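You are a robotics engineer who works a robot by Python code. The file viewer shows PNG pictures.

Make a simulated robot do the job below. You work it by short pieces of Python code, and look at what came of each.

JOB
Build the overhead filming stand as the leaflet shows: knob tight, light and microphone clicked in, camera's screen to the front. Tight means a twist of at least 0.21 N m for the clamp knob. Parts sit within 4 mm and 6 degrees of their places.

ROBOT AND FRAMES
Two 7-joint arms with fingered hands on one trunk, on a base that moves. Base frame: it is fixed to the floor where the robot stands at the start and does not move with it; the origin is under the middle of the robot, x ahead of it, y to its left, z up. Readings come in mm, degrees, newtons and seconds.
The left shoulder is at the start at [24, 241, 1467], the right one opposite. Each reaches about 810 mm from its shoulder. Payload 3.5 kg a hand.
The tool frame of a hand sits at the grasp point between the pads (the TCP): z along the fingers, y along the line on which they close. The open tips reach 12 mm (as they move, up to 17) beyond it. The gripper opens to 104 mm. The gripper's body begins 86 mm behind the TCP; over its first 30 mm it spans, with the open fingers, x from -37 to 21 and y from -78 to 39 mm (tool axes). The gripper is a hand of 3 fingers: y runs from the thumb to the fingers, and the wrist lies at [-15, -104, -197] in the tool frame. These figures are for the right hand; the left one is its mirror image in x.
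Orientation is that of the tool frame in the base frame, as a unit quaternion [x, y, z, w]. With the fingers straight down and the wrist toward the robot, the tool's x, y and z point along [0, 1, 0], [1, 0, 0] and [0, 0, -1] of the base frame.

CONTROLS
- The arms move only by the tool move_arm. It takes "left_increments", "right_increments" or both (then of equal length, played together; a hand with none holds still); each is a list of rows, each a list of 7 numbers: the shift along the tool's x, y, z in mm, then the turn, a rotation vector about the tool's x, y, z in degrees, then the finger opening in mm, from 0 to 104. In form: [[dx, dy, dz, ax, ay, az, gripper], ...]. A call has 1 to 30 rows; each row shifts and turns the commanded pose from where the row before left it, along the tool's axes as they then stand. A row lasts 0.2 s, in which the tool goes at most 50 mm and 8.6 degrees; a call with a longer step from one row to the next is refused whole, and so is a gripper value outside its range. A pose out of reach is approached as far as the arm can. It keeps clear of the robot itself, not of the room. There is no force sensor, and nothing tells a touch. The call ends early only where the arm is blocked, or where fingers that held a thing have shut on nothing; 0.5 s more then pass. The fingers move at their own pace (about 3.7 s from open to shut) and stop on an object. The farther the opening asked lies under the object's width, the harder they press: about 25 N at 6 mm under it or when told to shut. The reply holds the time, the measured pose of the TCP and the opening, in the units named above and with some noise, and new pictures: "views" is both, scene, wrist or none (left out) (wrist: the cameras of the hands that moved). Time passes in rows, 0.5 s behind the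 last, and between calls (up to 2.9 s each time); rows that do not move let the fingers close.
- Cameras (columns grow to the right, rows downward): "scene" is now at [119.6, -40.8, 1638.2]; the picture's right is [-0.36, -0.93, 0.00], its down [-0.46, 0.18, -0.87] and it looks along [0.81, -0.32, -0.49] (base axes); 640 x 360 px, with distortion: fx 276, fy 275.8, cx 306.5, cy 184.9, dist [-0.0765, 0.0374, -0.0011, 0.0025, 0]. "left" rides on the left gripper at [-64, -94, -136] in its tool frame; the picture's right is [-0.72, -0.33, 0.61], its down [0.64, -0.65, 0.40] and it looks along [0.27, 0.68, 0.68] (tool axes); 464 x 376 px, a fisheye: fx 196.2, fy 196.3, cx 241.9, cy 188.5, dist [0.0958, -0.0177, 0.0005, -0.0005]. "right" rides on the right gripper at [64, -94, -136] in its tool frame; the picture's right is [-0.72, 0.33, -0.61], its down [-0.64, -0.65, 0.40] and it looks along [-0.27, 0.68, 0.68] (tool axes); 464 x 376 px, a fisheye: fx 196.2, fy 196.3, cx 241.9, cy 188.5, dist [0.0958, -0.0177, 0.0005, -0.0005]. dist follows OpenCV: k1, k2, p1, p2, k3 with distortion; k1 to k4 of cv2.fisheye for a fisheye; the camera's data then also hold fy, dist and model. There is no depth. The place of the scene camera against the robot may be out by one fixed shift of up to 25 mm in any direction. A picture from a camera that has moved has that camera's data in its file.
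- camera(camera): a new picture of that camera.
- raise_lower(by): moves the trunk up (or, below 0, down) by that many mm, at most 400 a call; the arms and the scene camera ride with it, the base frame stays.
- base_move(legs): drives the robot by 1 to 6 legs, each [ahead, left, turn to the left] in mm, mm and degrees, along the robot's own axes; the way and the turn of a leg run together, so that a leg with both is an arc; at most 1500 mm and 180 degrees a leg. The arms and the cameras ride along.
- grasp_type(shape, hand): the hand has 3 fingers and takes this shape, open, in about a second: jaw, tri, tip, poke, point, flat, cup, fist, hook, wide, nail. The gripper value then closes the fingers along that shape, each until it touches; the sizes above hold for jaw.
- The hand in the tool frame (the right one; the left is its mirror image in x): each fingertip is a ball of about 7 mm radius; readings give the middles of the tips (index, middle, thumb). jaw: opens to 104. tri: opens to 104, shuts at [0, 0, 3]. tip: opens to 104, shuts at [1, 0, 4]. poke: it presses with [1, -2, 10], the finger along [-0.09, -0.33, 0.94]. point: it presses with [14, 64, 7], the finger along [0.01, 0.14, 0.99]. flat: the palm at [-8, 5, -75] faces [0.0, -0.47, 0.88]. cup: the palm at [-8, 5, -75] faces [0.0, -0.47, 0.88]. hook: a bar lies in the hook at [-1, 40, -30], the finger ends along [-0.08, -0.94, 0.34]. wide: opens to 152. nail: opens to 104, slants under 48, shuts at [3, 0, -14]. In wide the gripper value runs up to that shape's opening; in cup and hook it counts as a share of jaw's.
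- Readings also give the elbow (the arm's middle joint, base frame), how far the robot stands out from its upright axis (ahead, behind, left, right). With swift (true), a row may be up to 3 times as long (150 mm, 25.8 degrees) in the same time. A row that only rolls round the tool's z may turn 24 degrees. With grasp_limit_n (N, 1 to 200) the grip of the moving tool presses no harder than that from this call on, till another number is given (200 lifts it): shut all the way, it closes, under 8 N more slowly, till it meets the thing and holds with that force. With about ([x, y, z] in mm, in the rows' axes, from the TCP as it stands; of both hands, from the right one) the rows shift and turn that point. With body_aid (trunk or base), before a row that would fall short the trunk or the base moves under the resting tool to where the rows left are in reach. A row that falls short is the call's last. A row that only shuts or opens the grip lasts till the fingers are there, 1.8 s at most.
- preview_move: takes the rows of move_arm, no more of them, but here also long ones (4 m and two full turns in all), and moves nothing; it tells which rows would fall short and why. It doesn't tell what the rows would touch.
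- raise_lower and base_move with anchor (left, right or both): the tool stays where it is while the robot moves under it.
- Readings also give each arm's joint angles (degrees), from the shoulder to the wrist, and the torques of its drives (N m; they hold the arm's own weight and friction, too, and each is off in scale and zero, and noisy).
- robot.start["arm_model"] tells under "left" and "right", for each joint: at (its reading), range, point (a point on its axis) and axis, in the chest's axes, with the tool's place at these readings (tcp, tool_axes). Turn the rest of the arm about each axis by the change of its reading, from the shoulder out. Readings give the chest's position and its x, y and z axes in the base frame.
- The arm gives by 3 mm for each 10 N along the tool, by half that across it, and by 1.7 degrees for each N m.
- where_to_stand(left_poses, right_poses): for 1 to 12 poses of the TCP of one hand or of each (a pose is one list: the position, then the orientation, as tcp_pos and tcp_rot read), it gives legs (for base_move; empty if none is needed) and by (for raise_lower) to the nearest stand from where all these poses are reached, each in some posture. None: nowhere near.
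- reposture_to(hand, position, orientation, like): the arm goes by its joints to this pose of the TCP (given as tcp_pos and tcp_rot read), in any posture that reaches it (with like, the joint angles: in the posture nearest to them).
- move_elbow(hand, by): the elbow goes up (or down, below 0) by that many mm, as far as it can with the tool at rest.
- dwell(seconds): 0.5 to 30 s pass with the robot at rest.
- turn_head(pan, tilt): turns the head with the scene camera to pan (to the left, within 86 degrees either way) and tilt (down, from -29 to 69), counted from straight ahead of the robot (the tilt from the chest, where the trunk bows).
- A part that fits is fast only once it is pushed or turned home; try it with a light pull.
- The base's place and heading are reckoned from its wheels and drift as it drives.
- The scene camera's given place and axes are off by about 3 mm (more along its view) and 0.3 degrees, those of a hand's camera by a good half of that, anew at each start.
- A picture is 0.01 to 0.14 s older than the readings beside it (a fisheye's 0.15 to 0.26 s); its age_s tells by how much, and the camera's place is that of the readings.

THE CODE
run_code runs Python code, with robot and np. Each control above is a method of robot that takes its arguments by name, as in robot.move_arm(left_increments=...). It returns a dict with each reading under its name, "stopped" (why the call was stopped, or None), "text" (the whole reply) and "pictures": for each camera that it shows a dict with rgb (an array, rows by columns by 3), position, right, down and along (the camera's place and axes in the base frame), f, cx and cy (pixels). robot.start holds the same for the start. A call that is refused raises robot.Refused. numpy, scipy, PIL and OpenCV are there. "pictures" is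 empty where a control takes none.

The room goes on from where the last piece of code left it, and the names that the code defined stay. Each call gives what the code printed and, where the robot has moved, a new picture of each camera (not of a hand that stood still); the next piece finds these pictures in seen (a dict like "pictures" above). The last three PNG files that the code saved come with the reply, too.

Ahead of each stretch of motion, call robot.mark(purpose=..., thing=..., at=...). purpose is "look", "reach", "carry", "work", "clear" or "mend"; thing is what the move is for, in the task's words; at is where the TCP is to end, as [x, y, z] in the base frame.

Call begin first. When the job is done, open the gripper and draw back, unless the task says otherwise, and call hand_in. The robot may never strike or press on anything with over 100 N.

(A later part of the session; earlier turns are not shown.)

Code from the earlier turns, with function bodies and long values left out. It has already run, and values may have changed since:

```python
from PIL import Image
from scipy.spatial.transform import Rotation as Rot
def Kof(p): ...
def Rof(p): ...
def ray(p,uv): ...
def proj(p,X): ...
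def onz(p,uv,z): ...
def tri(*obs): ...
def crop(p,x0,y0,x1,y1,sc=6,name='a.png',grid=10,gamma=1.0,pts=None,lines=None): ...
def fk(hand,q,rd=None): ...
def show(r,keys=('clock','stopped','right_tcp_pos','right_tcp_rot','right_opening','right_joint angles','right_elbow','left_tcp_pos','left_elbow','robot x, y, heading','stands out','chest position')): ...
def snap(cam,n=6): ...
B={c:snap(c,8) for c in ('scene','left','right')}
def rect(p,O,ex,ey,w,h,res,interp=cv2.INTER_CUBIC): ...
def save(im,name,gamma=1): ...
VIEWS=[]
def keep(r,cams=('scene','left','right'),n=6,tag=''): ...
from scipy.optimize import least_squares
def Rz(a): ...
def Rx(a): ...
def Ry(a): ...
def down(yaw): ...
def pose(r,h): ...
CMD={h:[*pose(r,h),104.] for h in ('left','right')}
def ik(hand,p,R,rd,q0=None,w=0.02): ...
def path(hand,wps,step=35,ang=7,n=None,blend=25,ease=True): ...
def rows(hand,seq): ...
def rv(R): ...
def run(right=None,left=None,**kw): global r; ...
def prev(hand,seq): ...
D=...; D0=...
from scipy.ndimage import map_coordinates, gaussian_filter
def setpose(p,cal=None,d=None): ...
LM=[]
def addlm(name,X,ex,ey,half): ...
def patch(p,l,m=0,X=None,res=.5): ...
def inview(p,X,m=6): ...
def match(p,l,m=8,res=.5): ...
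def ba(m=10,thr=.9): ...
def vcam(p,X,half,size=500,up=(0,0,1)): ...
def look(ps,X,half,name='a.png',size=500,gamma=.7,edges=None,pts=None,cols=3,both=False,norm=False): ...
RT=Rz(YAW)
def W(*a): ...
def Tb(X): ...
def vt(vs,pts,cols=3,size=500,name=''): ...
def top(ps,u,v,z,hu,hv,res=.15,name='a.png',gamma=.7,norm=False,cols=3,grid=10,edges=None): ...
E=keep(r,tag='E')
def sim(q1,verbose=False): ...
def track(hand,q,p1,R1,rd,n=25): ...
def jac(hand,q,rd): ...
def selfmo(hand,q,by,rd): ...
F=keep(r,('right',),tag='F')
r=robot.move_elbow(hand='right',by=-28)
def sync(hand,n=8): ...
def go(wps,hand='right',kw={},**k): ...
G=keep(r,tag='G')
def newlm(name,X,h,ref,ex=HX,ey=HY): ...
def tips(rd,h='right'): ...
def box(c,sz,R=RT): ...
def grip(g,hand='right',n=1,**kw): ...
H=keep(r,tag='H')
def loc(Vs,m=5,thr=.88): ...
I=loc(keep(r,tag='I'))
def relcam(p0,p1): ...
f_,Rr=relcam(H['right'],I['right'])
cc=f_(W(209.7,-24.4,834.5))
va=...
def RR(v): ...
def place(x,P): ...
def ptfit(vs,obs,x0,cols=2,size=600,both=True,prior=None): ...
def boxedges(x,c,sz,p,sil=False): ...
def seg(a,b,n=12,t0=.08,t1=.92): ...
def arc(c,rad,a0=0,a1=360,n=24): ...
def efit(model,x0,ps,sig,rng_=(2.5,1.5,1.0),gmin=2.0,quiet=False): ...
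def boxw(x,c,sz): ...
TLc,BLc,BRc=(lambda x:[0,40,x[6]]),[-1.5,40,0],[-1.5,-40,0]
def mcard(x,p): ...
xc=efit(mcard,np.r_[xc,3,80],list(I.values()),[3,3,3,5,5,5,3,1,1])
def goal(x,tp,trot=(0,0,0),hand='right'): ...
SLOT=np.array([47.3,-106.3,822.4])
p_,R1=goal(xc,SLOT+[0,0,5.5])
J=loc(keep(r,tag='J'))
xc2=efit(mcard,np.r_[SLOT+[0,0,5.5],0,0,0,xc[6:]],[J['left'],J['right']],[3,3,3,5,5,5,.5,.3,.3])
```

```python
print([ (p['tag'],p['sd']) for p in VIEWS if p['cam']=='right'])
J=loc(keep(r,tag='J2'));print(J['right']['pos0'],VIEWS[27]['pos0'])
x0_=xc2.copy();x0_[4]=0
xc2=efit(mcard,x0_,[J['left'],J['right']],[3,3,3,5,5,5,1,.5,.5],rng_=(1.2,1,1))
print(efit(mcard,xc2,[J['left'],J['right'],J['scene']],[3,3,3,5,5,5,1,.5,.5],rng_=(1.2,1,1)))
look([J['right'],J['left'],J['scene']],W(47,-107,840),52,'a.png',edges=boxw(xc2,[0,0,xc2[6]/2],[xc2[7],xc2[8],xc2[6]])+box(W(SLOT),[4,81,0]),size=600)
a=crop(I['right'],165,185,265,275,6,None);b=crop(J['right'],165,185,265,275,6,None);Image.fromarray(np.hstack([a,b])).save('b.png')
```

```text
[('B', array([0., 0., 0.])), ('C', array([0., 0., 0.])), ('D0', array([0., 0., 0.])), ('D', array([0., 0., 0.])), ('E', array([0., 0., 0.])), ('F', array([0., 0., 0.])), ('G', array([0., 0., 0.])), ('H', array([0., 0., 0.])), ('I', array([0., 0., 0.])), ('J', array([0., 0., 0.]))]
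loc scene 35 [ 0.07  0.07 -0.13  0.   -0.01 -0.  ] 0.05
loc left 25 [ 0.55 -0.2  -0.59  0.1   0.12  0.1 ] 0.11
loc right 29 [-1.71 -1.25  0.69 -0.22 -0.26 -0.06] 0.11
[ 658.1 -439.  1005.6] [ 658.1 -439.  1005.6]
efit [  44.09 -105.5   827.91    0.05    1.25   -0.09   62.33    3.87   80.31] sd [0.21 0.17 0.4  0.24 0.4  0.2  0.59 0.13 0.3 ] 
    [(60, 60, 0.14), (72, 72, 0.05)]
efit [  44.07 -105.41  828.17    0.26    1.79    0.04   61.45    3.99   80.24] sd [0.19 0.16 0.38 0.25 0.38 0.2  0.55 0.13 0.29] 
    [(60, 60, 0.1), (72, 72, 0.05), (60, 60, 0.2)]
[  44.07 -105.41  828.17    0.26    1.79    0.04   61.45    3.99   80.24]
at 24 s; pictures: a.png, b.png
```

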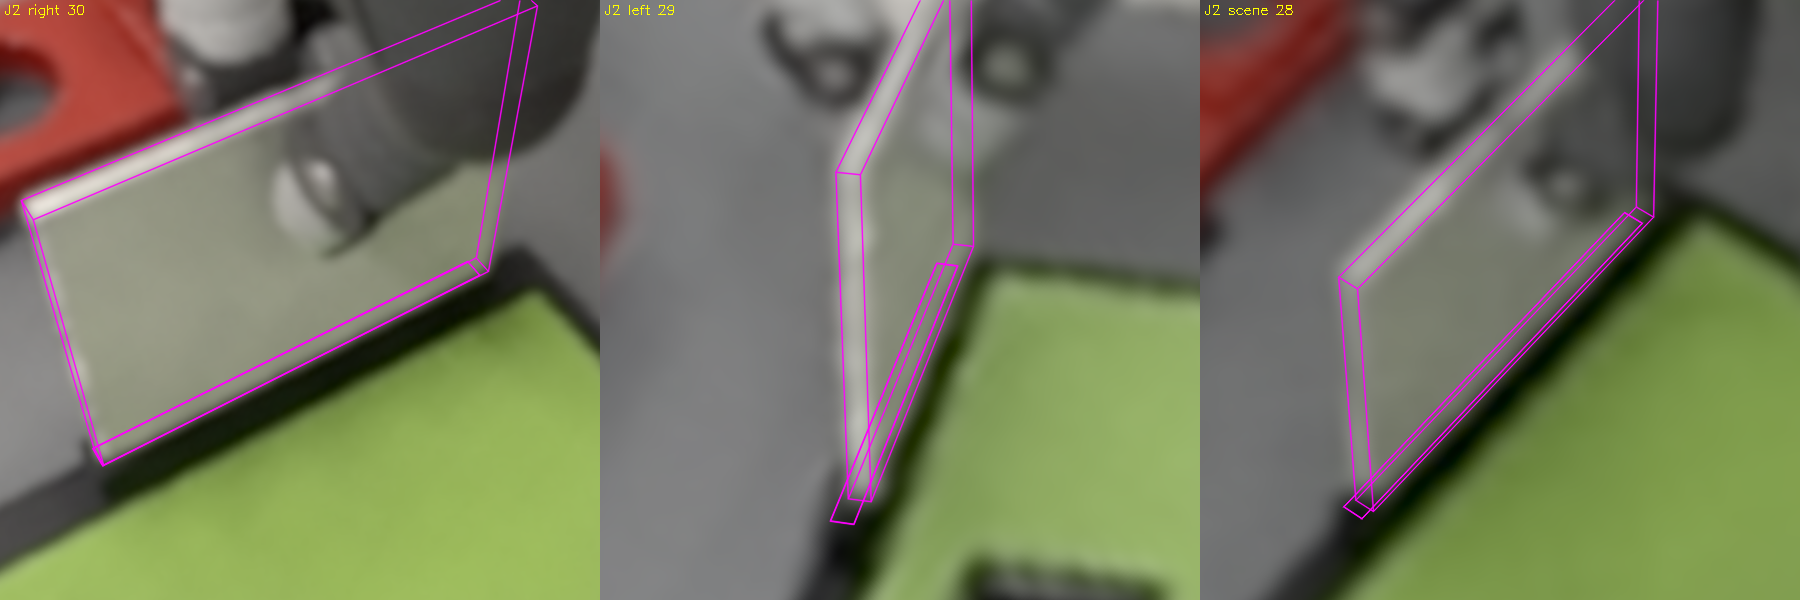

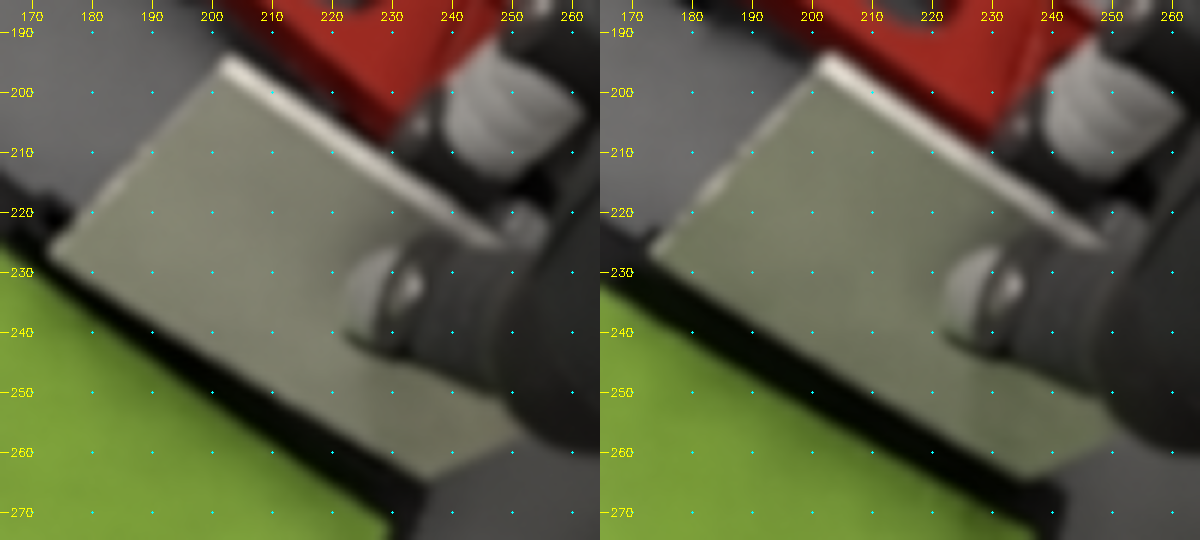

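```python
p_,R1=goal(xc2,SLOT+[0,0,2.5])
go([(p_,R1,0)],n=2)
def seecard(x0_,tag):
    global K,xc2
    K=loc(keep(r,tag=tag))
    xc2=efit(mcard,x0_,[K['left'],K['right']],[3,3,3,5,5,5,.3,.2,.3],rng_=(1.6,1.2,1,1))
    look([K['right'],K['left']],W(47,-107,840),52,'a.png',edges=boxw(xc2,[0,0,xc2[6]/2],[xc2[7],xc2[8],xc2[6]])+box(W(SLOT),[4,81,0]),both=True,cols=2,size=600)
seecard(np.r_[SLOT+[0,0,2.5],0,0,0,62,3.9,80.3],'K')
```

```text
t 24.7 stopped None {"right joints allow a turn about the tool's z of": [230.0, -20.0]}
right at [ 762.4 -510.7  874.6] err [-0.16 -0.33  0.56] rot err [ 0.21 -0.05  0.05] open 0.0 elbow [358.9, -556.6, 1123.6]
  q [7.2, 59.1, -27.1, 105.7, 32.3, -37.2, 35.0] tau [5.9, 7.35, 5.25, 1.75, -0.26, 0.68, -0.24] tips [[5.8, 3.3, 4.4], [-12.3, 3.8, 4.6], [-0.7, -8.4, 2.3]] chest [432.0, -65.8, 1287.8]
  T [  49.23 -107.47  874.6 ] cmd [  49.36 -107.13  874.04]
loc scene 35 [ 0.06  0.08 -0.12 -0.   -0.   -0.  ] 0.04
loc left 25 [ 0.57 -0.2  -0.52  0.08  0.12  0.12] 0.1
loc right 28 [-1.    0.19  1.2  -0.11  0.07  0.09] 0.11
efit [  47.95 -106.79  824.66    0.27   -0.15   -0.24   61.92    3.98   80.31] sd [0.16 0.14 0.28 0.2  0.23 0.18 0.28 0.11 0.23] 
    [(58, 60, 0.15), (72, 72, 0.05)]
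at 25 s; pictures: scene, right, a.png
```

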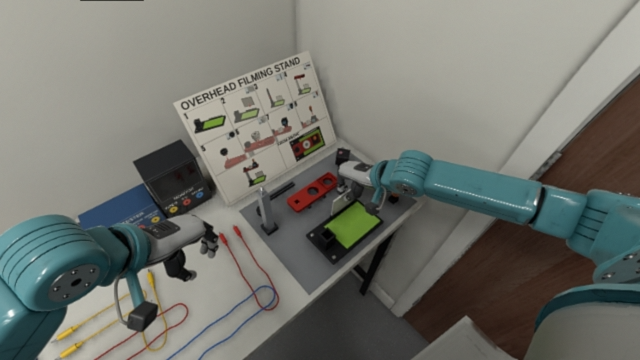

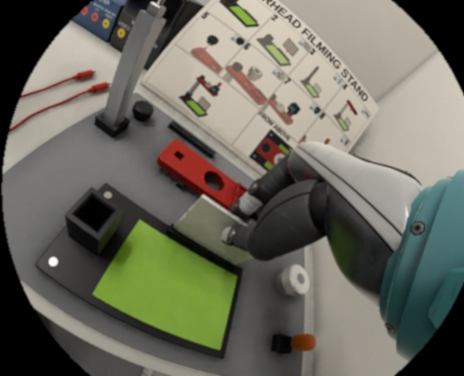

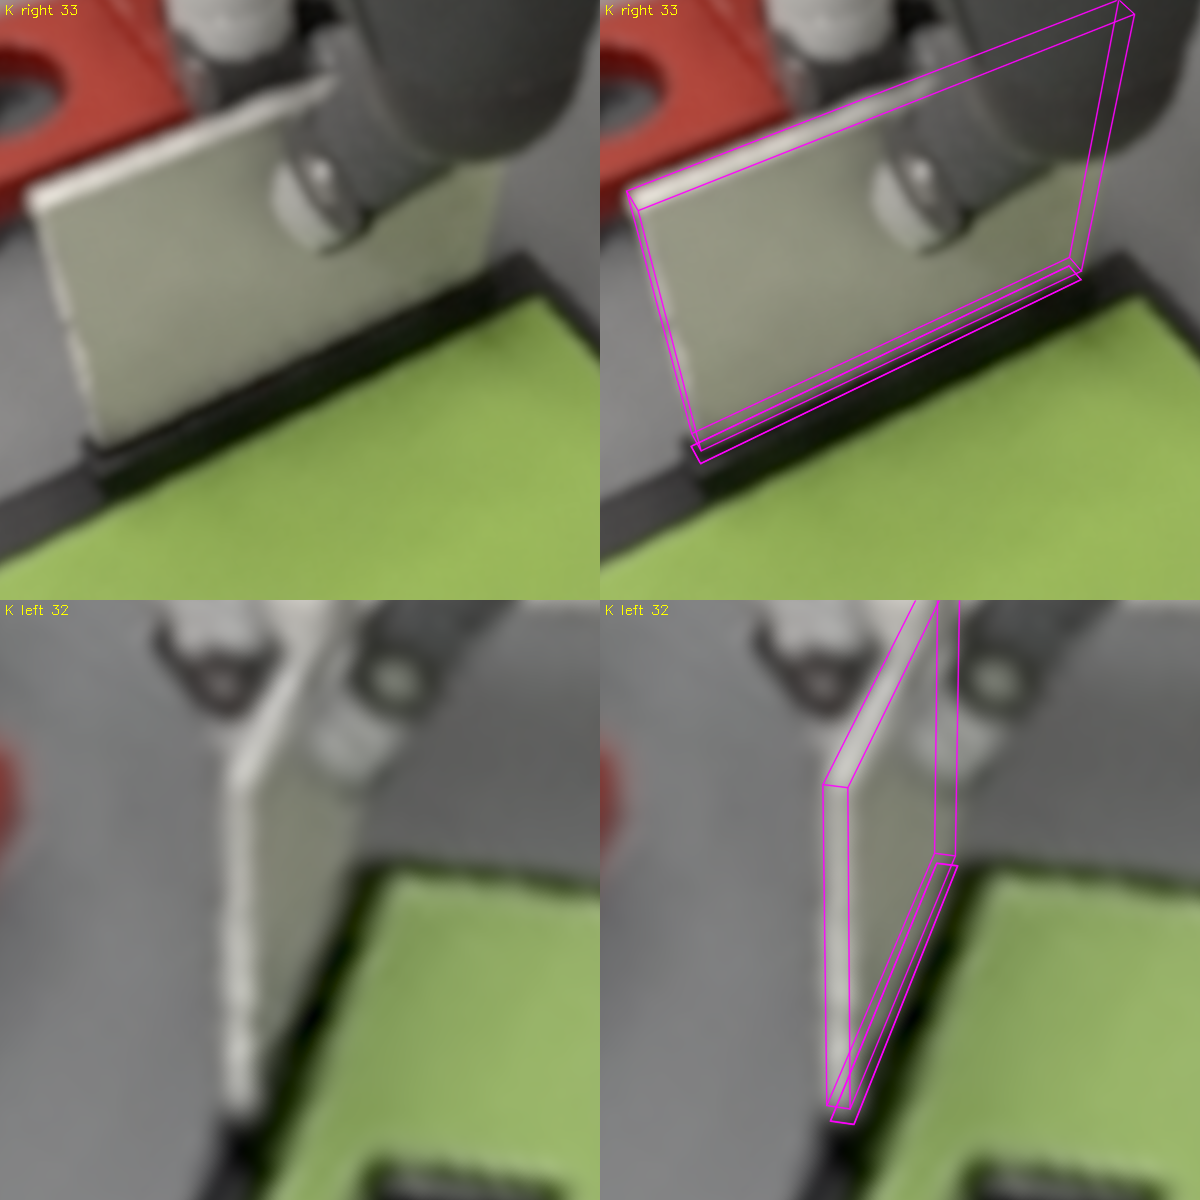

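```python
def dT(*d,hand='right'): return CMD[hand][0]+RT@np.array(d,float)
K0=K
go([(dT(-.5,.4,-1.8),None,0),(dT(-.5,.4,-7.5),None,0)],step=2.5,ease=False,blend=0)
seecard(np.r_[SLOT+[0,0,-5],0,0,0,62,3.9,80.3],'K2')
a=crop(K0['right'],165,185,265,275,6,None);b=crop(K['right'],165,185,265,275,6,None);Image.fromarray(np.hstack([a,b])).save('b.png')
```

```text
t 25.7 stopped None {"right joints allow a turn about the tool's z of": [220.0, -20.0]}
right at [ 763.9 -511.8  868.6] err [ 1.8  -1.87  2.06] rot err [ 0.05 -0.03  0.04] open 0.0 elbow [362.3, -554.3, 1119.6]
  q [7.3, 58.5, -27.3, 104.8, 31.9, -36.7, 34.7] tau [3.15, 5.78, 2.48, 1.88, 0.51, 0.51, -0.11] tips [[5.8, 3.3, 4.4], [-12.3, 3.8, 4.6], [-0.7, -8.4, 2.3]] chest [431.7, -66.0, 1287.9]
  T [  50.81 -108.44  868.6 ] cmd [  48.86 -106.73  866.54]
loc scene 34 [ 0.04  0.09 -0.2  -0.01 -0.01 -0.  ] 0.04
loc left 25 [ 0.62 -0.08 -0.73  0.08  0.1   0.11] 0.12
loc right 28 [-0.48 -0.76 -1.1  -0.11 -0.02  0.06] 0.11
efit [  48.44 -105.76  819.3     1.62   -1.66   -0.84   61.77    3.55   80.28] sd [0.19 0.17 0.35 0.22 0.3  0.2  0.29 0.15 0.24] 
    [(50, 60, 0.23), (64, 72, 0.1)]
at 26 s; pictures: scene, right, a.png, b.png
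```

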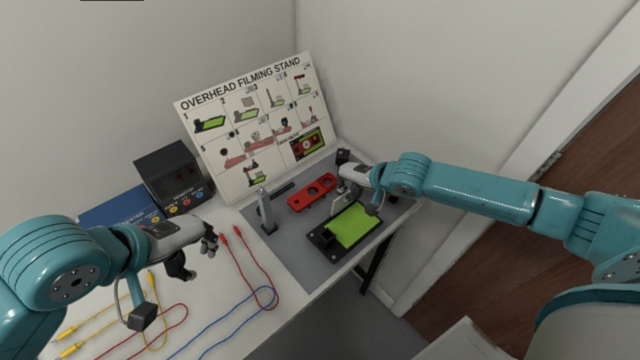

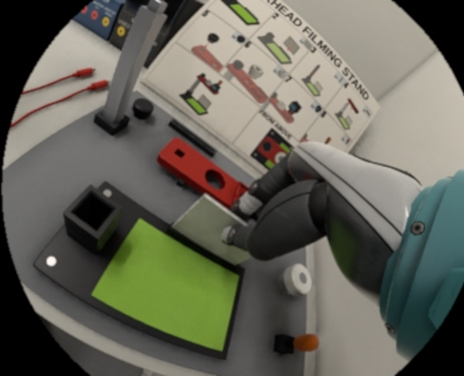

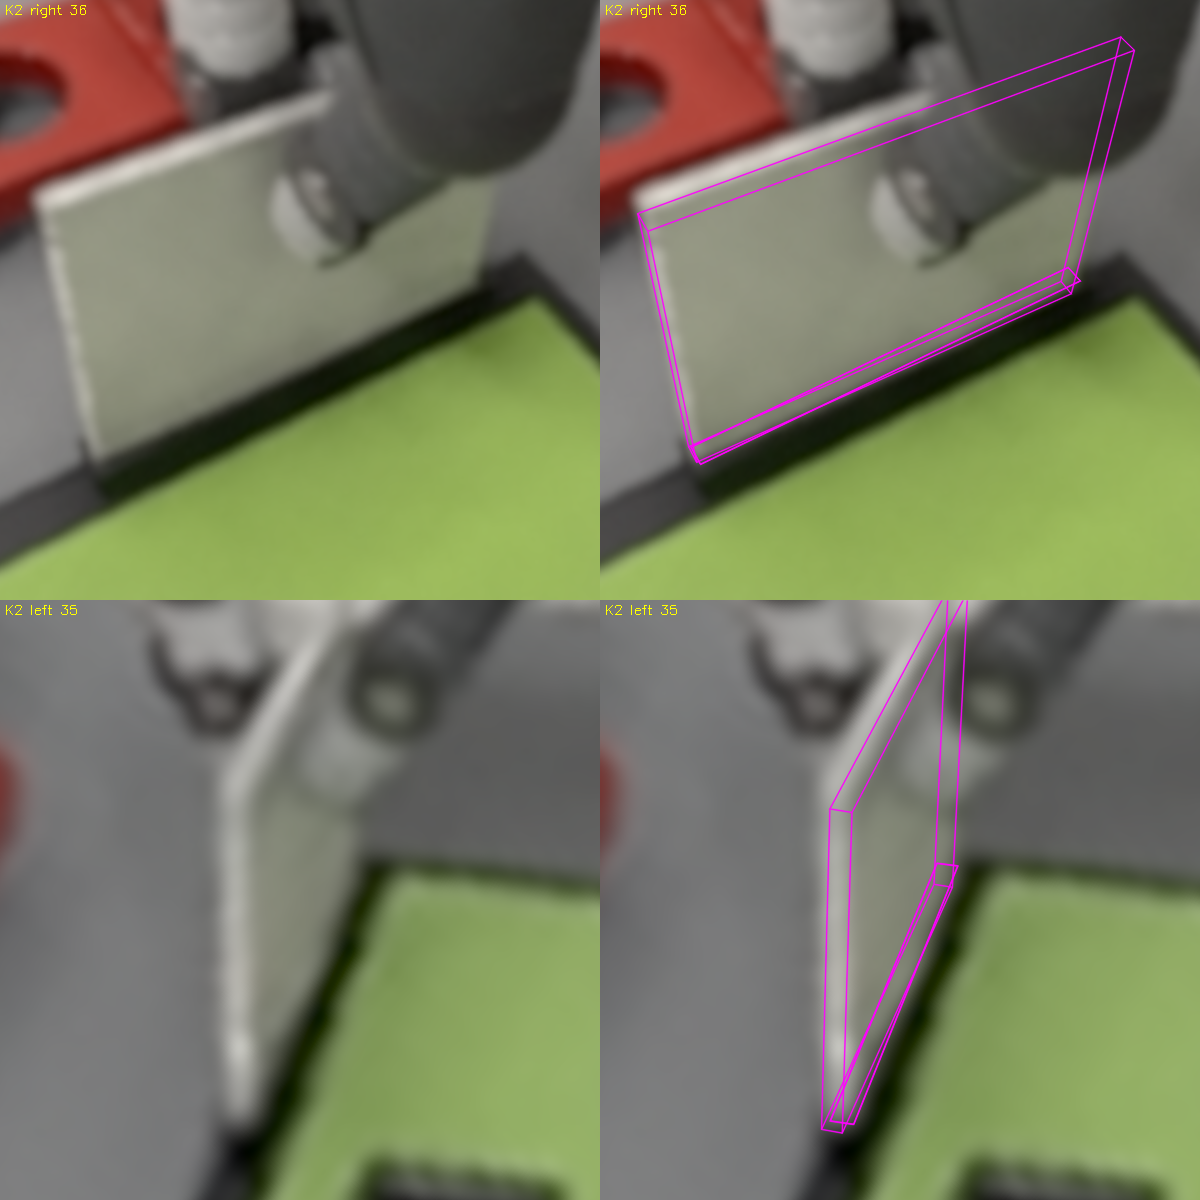

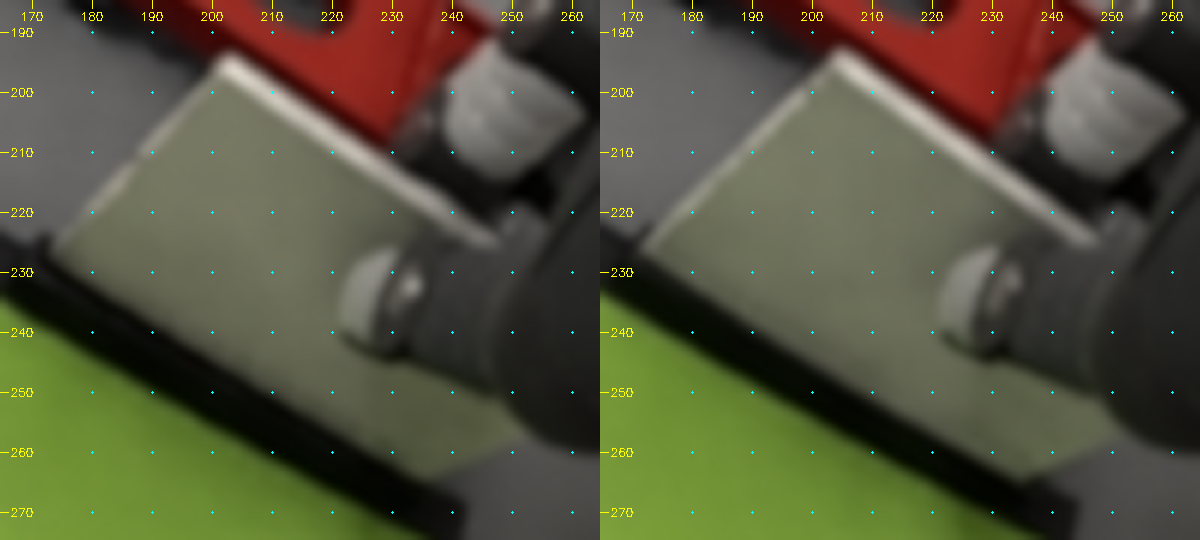

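```python
def force(r1,r0,hand='right'):
    J,_=jac(hand,r1[hand+'_joint angles'],r1);Jv=J[:3]*180/np.pi/1000
    d=np.array(r1[hand+'_joint torques'])-np.array(r0[hand+'_joint torques'])
    return RT.T@np.linalg.lstsq(Jv.T,-d,rcond=None)[0]
print('F on hand',force(r,K0['right']['rd']))
def mcard2(x,p):
    h,t,w=x[6],x[7]/2,x[8]/2
    o=[seg([t,w,3],[t,w,h],16),seg([t,w,h],[t,0,h],12),seg([-t,-w,4],[-t,-w,h*(.33 if p['cam']=='right' else .2)],8)]
    if p['cam']=='right':o.append(seg([-t,w,h],[-t,0,h],12))
    return np.vstack(o)
xc3=efit(mcard2,[47.8,-105.8,821,1.6,.5,0,62,3.9,80.3],list(K.values()),[3,3,3,5,5,5,.05,.1,.1],rng_=(1.6,1.2,1,1))
print('corners',Tb(place(xc3,[[0,40,0],[0,-40,0]])))
look([K0['right'],K['right'],E['right'],K0['left'],K['left'],E['left']],W(47,-66,822),14,'a.png',norm=80,pts=[W(47.3,-66,822.4)])
look([K0['right'],K['right'],E['right'],K0['left'],K['left'],E['left']],W(47,-146,822),14,'b.png',norm=80,pts=[W(47.3,-146.6,822.4)]);
look([K['right'],K['left'],K['scene']],W(47,-107,840),52,'c.png',edges=boxw(xc3,[0,0,31],[3.9,80.3,62]),size=600);
```

```text
F on hand [ 2.03 -3.24  3.98]
efit [  47.38 -105.39  820.25    2.63    1.66    0.06   62.      3.97   80.32] sd [0.26 0.18 0.33 0.25 0.46 0.2  0.05 0.08 0.1 ] 
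    [(36, 36, 0.1), (36, 36, 0.1), (48, 48, 0.05)]
corners [[  47.36  -65.43  822.08]
 [  47.4  -145.35  818.41]]
at 26 s; pictures: a.png, b.png, c.png
```

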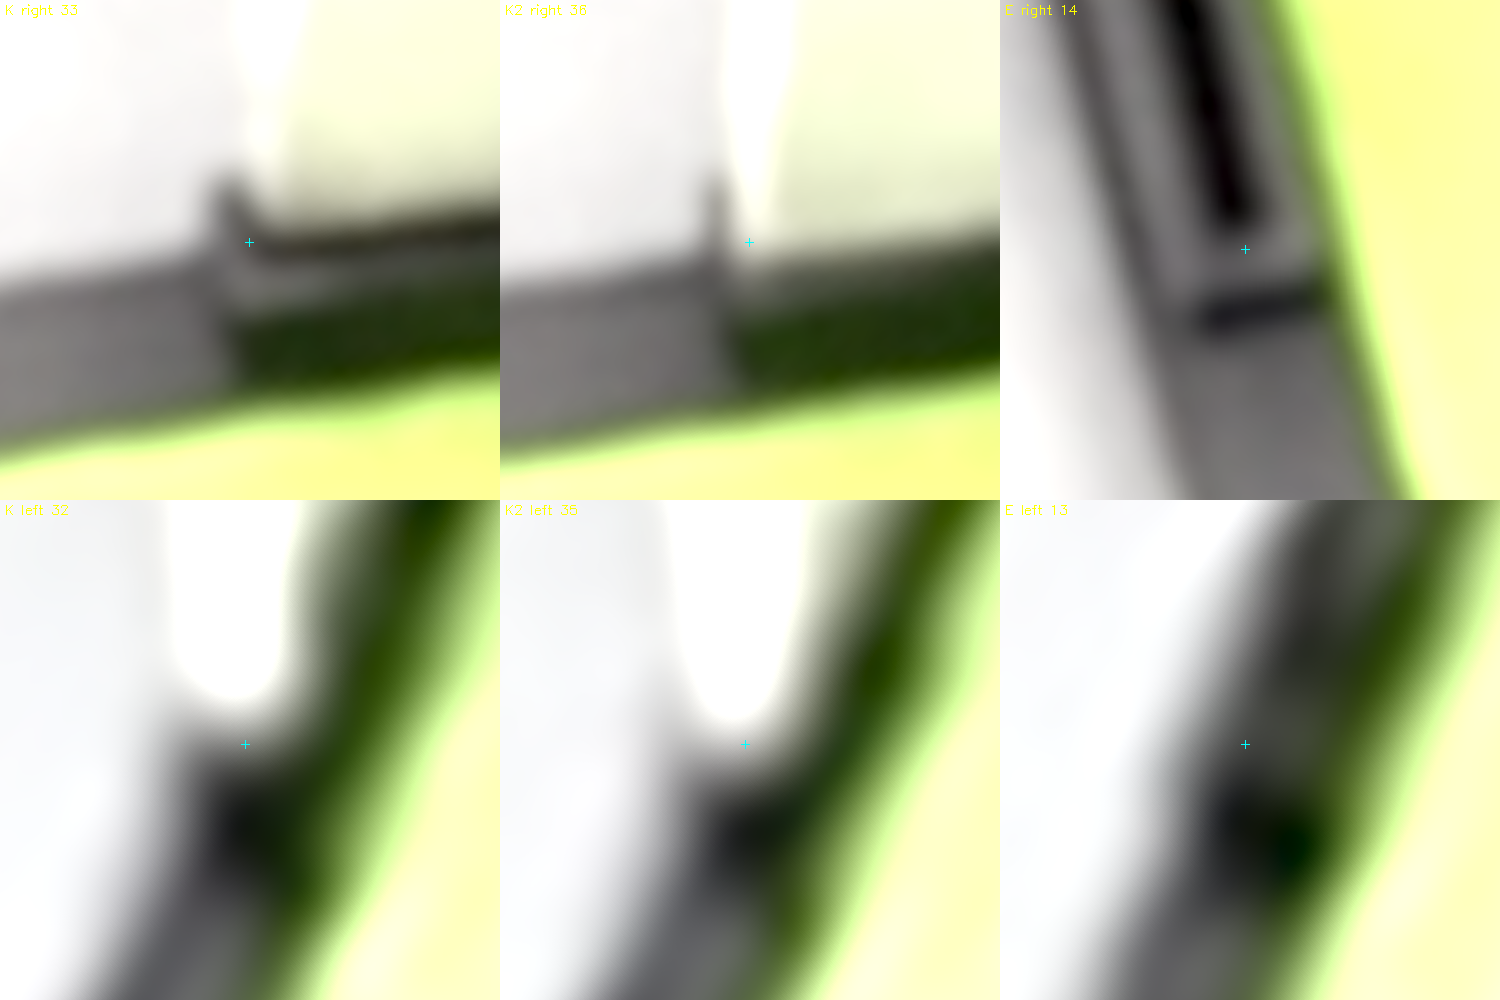

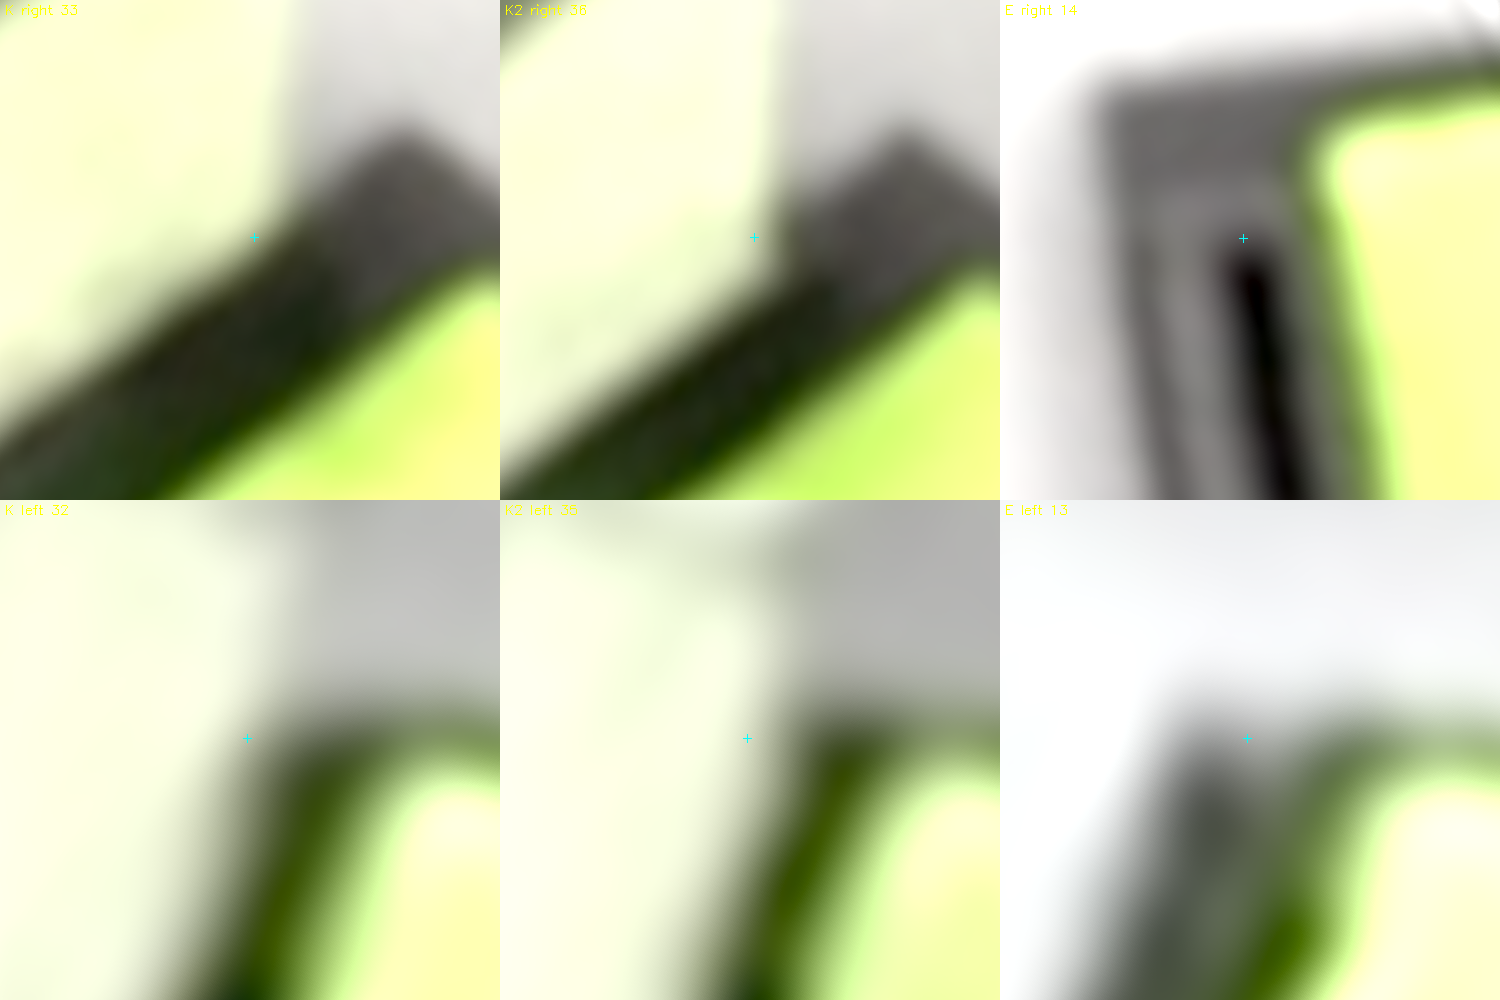

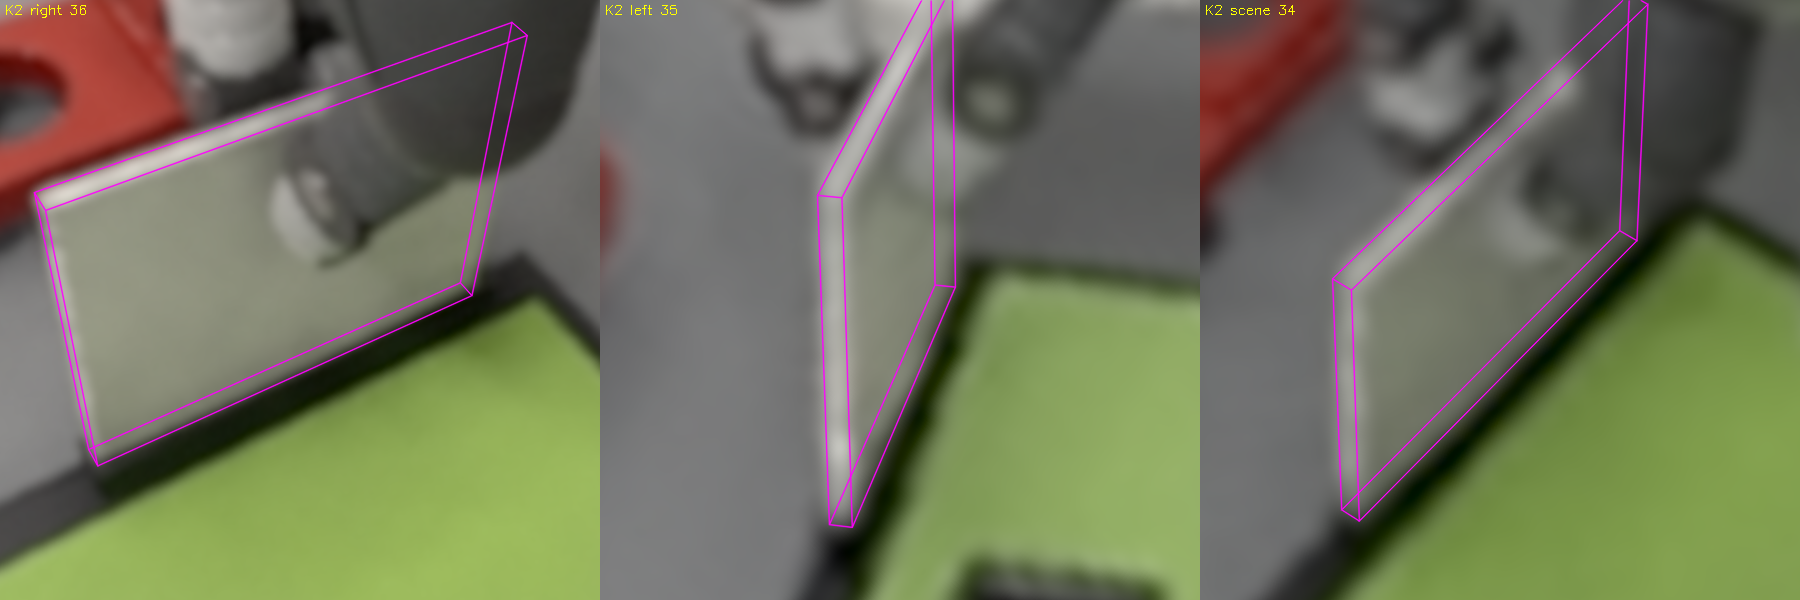

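```python
def about(p,R,c,rot):
    dR=RT@RR(rot)@RT.T;return W(c)+dR@(p-W(c)),dR@R
robot.mark(purpose='work',thing='reflector card',at=W(48.5,-107.5,860).tolist())
p1=dT(.6,-3.4,2.3);p2,R2=about(p1,CMD['right'][1],[47.3,-146.3,821],[-2.3,-.6,0])
go([(p1,None,0),(p2,R2,0)],step=1.8,ease=False,blend=0)
def seecard2(x0_,tag):
    global K,xc3
    K=loc(keep(r,tag=tag));print('F on hand',force(r,K0['right']['rd']))
    xc3=efit(mcard2,list(x0_)+[62,3.9,80.3],list(K.values()),[3,3,3,5,5,5,.05,.1,.1],rng_=(1.6,1.2,1,1))
    print('corners',Tb(place(xc3,[[0,40,0],[0,-40,0]])))
    look([K['right'],K['left']],W(47,-107,840),52,'a.png',edges=boxw(xc3,[0,0,31],[3.9,80.3,62]),size=600,both=True,cols=2)
seecard2([47.3,-106.4,818.5,0,0,0],'K3')
```

```text
t 26.8 stopped None {"right joints allow a turn about the tool's z of": [230.0, -20.0]}
right at [ 760.3 -512.1  867. ] err [-1.78 -0.66 -0.37] rot err [0.07 0.06 0.18] open 0.0 elbow [357.9, -550.6, 1115.1]
  q [6.0, 57.5, -26.5, 105.8, 27.5, -37.7, 35.7] tau [4.91, 7.27, 6.15, 2.18, -0.83, 0.37, -0.26] tips [[5.8, 3.3, 4.4], [-12.3, 3.8, 4.6], [-1.7, -9.1, 2.3]] chest [432.0, -65.6, 1287.8]
  T [  47.25 -109.04  867.  ] cmd [  48.97 -108.24  867.37]
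loc scene 34 [ 0.07 -0.   -0.18 -0.    0.   -0.01] 0.05
loc left 25 [ 0.51 -0.12 -0.58  0.08  0.12  0.11] 0.09
loc right 27 [ 0.73  0.06  0.98 -0.   -0.43  0.73] 0.23
F on hand [ 2.73  0.03 -2.05]
efit [  47.6  -106.92  817.8     0.93    0.36    0.23   62.      3.95   80.33] sd [0.27 0.18 0.36 0.26 0.49 0.21 0.05 0.08 0.1 ] 
    [(31, 36, 0.15), (36, 36, 0.15), (48, 48, 0.05)]
corners [[  47.44  -66.92  818.45]
 [  47.76 -146.91  817.15]]
at 27 s; pictures: scene, a.png
```

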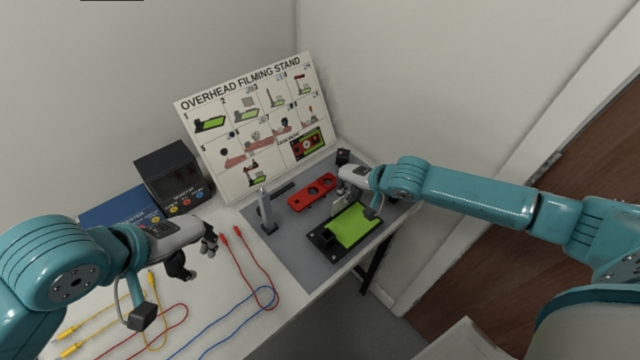

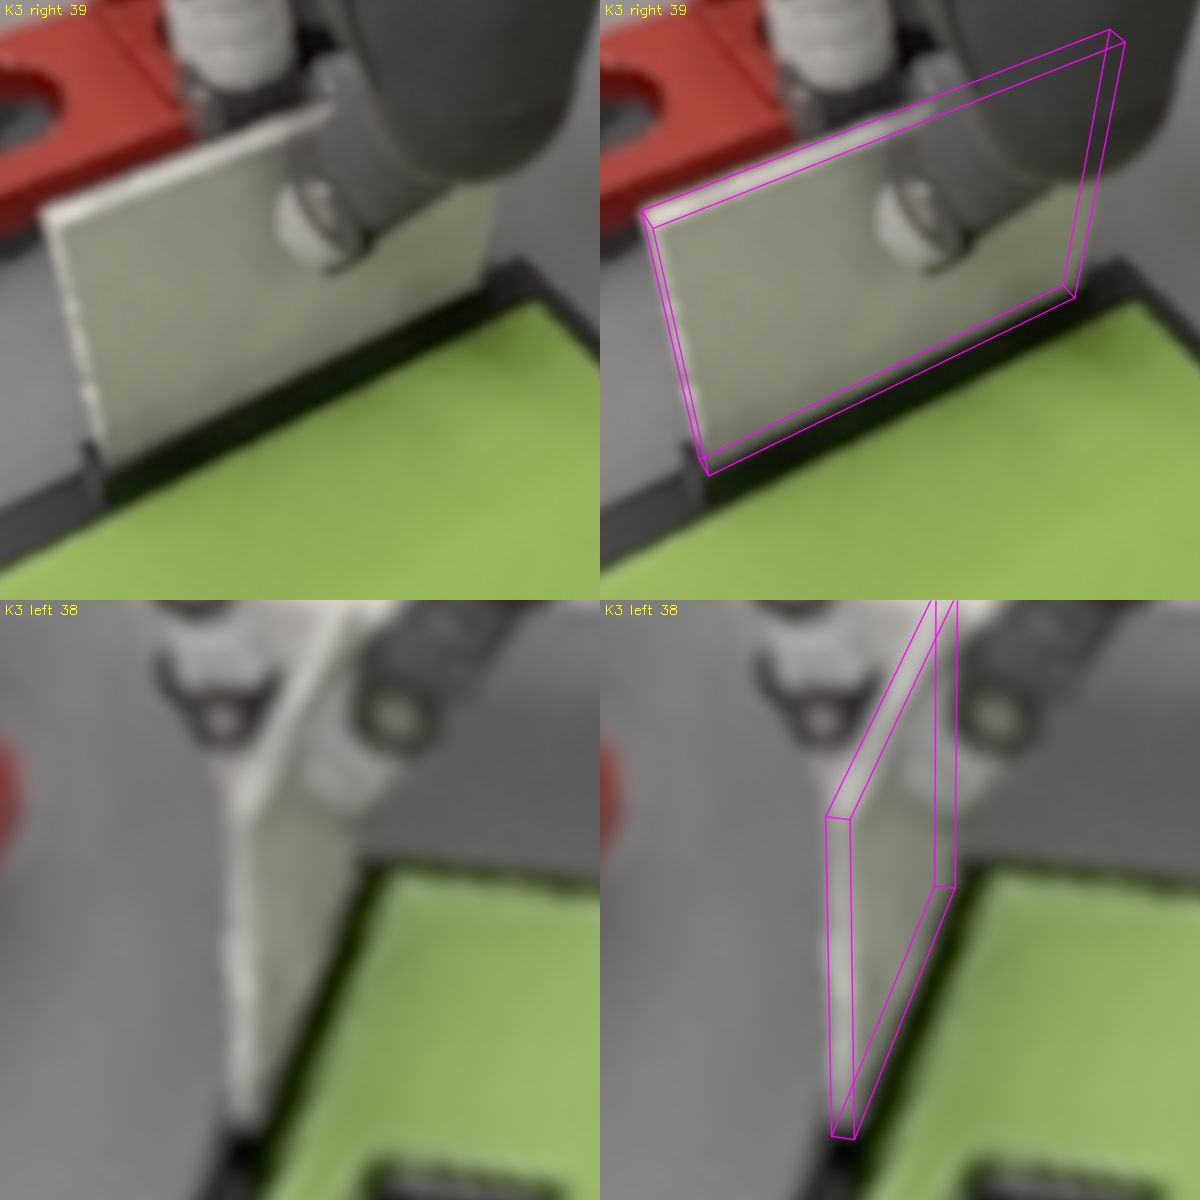

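```python
go([(dT(0,.4,-7.8),None,0)],step=2.7,ease=False,blend=0)
seecard2([47.3,-106.6,812,0,0,0],'K4')
def lmcheck(Vs,names=('gFL','gFR','gBR','gBL','scr1','scr2','hole','ltop','matFL')):
    for l in LM:
        if l['name'] in names:
            o=[]
            for c,p in Vs.items():
                m=match(p,l,6)
                if m and m[1]>.85:o.append((c,Tb(onz(p,m[0],l['X'][2]))[:2]-Tb(l['X'])[:2]))
            print(l['name'],*['%s %s'%a for a in o])
lmcheck(K)
```

```text
t 27.6 stopped None {"right joints allow a turn about the tool's z of": [220.0, -20.0]}
right at [ 761.6 -510.7  862.8] err [-0.51  0.35  3.23] rot err [-0.02 -0.18  0.08] open 0.0 elbow [358.0, -548.2, 1111.7]
  q [6.1, 56.6, -26.7, 104.9, 26.8, -37.1, 35.4] tau [3.41, 6.49, 3.52, 1.2, -0.45, 0.28, -0.28] tips [[5.8, 3.3, 4.4], [-12.3, 3.8, 4.6], [-1.7, -9.1, 2.3]] chest [431.6, -65.5, 1287.9]
  T [  48.43 -107.54  862.8 ] cmd [  48.97 -107.84  859.57]
loc scene 34 [ 0.06  0.01  0.01 -0.01 -0.01 -0.  ] 0.04
loc left 25 [ 0.45 -0.21 -0.26  0.06  0.12  0.11] 0.09
loc right 28 [-0.24 -0.32 -0.36 -0.15 -0.01  0.08] 0.11
F on hand [ 1.35 -1.03  3.82]
efit [  47.4  -106.83  811.93    0.51    1.34    0.46   62.      4.     80.33] sd [0.29 0.19 0.34 0.26 0.49 0.21 0.05 0.08 0.1 ] 
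    [(36, 36, 0.15), (35, 36, 0.1), (46, 48, 0.06)]
corners [[  47.08  -66.84  812.29]
 [  47.72 -146.83  811.57]]
matFL scene [ 0.04 -0.37] left [0.16 0.33]
gFL scene [-0.03 -0.2 ] left [ 0.69 -0.84] right [ 0.08 -0.05]
gFR scene [-0.81  0.03] left [ 0.64 -1.77] right [ 0.18 -0.02]
gBR left [-2.52 -1.73] right [-0.78  0.12]
scr1 scene [-0.21  0.26] left [-0.09 -0.66]
scr2 scene [0.1  0.21] left [ 0.29 -0.21] right [0.08 0.15]
hole scene [ 0.   -0.06] left [0.36 0.03] right [ 0.01 -0.12]
ltop left [-0.3  -0.14] right [-0.18 -0.2 ]
gBL scene [0.73 0.07] left [-0.43  0.34] right [-0.38 -0.33]
at 28 s; pictures: scene, right, a.png
```

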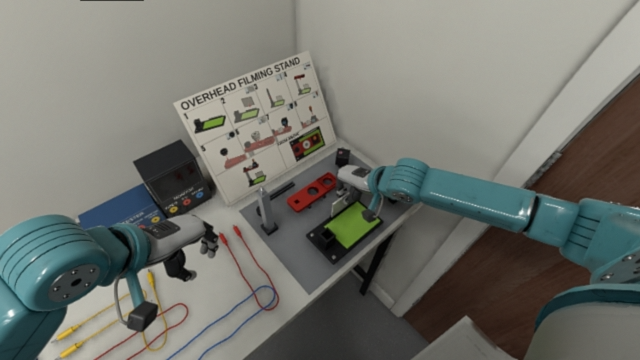

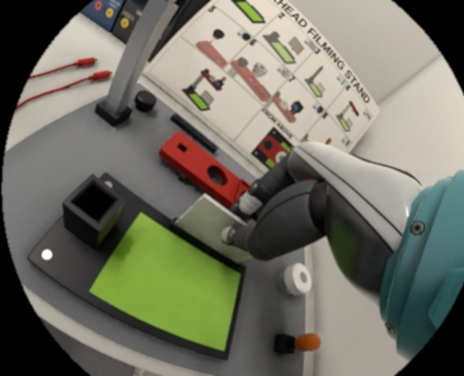

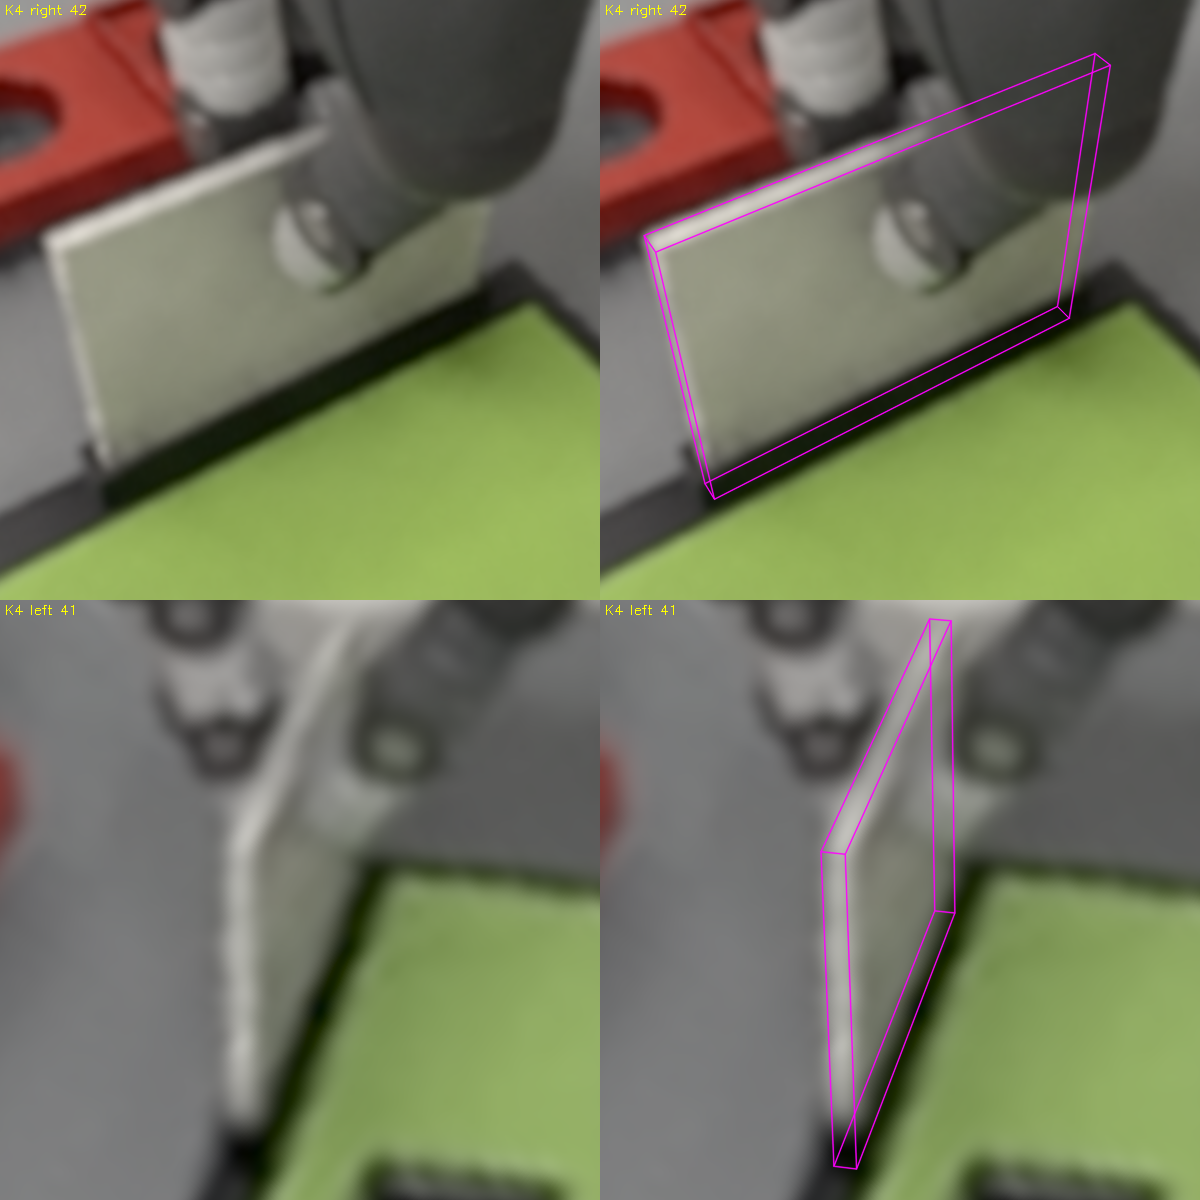

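```python
for l in LM:
    if l['name']=='gBR': l['until']=21
def mpost(x,p,lo=15):
    # origin: centre of the post's shoulder
    o=[]
    for (ax,sa,sb),e in boxedges(XV,[0,0,-75],[20,20,150],p).items():
        e=e*[x[6]/20,x[6]/20,1]
        if ax==2:o.append(seg(e[0]+[0,0,lo],e[1],24,.02,.98))
    return np.vstack(o)
XV=np.array([131.3,73.7,952.5,0,0,0,20])
xp=efit(mpost,XV,[E['right'],G['right'],D['right'],D['left'],B['left'],F['right'],I['right']],[2,2,.01,1,1,3,1],rng_=(3,2,1.2,1))
def msq(x,p):
    a=x[6]/2;c=[[a,a,0],[a,-a,0],[-a,-a,0],[-a,a,0]]
    return np.vstack([seg(c[i],c[(i+1)%4],10,.15,.85) for i in range(4)])
xs=efit(msq,[2,-7,853.5,0,0,0,21],[I['right'],J['right'],K0['right'],K['right'],D['right'],D['left'],B['left'],F['right'],B['right']],[2,2,2,.01,.01,2,1],rng_=(1.6,1.2,1))
look([I['right'],K['right'],D['right'],F['right'],B['left'],K['left']],W(xs[:3]),28,'a.png',norm=70,edges=boxw(xs,[0,0,0],[xs[6],xs[6],0]))
def postw(x): return boxw(x,[0,0,-75],[20,20,150])+boxw(x,[0,0,5],[11,11,10])+[place(x,arc([0,0,22],3,0,359,20)[:,:3])]
va=look([E['right'],G['right'],D['left']],W(xp[:3])+[0,0,5],30,'b.png',gamma=1,edges=postw(xp),both=True,cols=2)
```

```text
efit [131.56  73.03 952.5    0.11  -0.03   0.12  19.74] sd [0.06 0.07 0.01 0.05 0.05 0.14 0.04] 
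    [(69, 72, 0.14), (64, 72, 0.25), (64, 72, 0.26), (70, 72, 0.14), (61, 72, 0.16), (68, 72, 0.25), (70, 72, 0.26)]
efit [  2.02  -7.14 855.58  -0.    -0.     0.47  22.28] sd [0.06 0.04 0.14 0.01 0.01 0.23 0.04] 
    [(40, 40, 0.06), (40, 40, 0.11), (40, 40, 0.1), (38, 40, 0.13), (33, 40, 0.35), (25, 40, 0.27), (29, 40, 0.4), (31, 40, 0.49), (33, 40, 0.39)]
at 28 s; pictures: a.png, b.png
```

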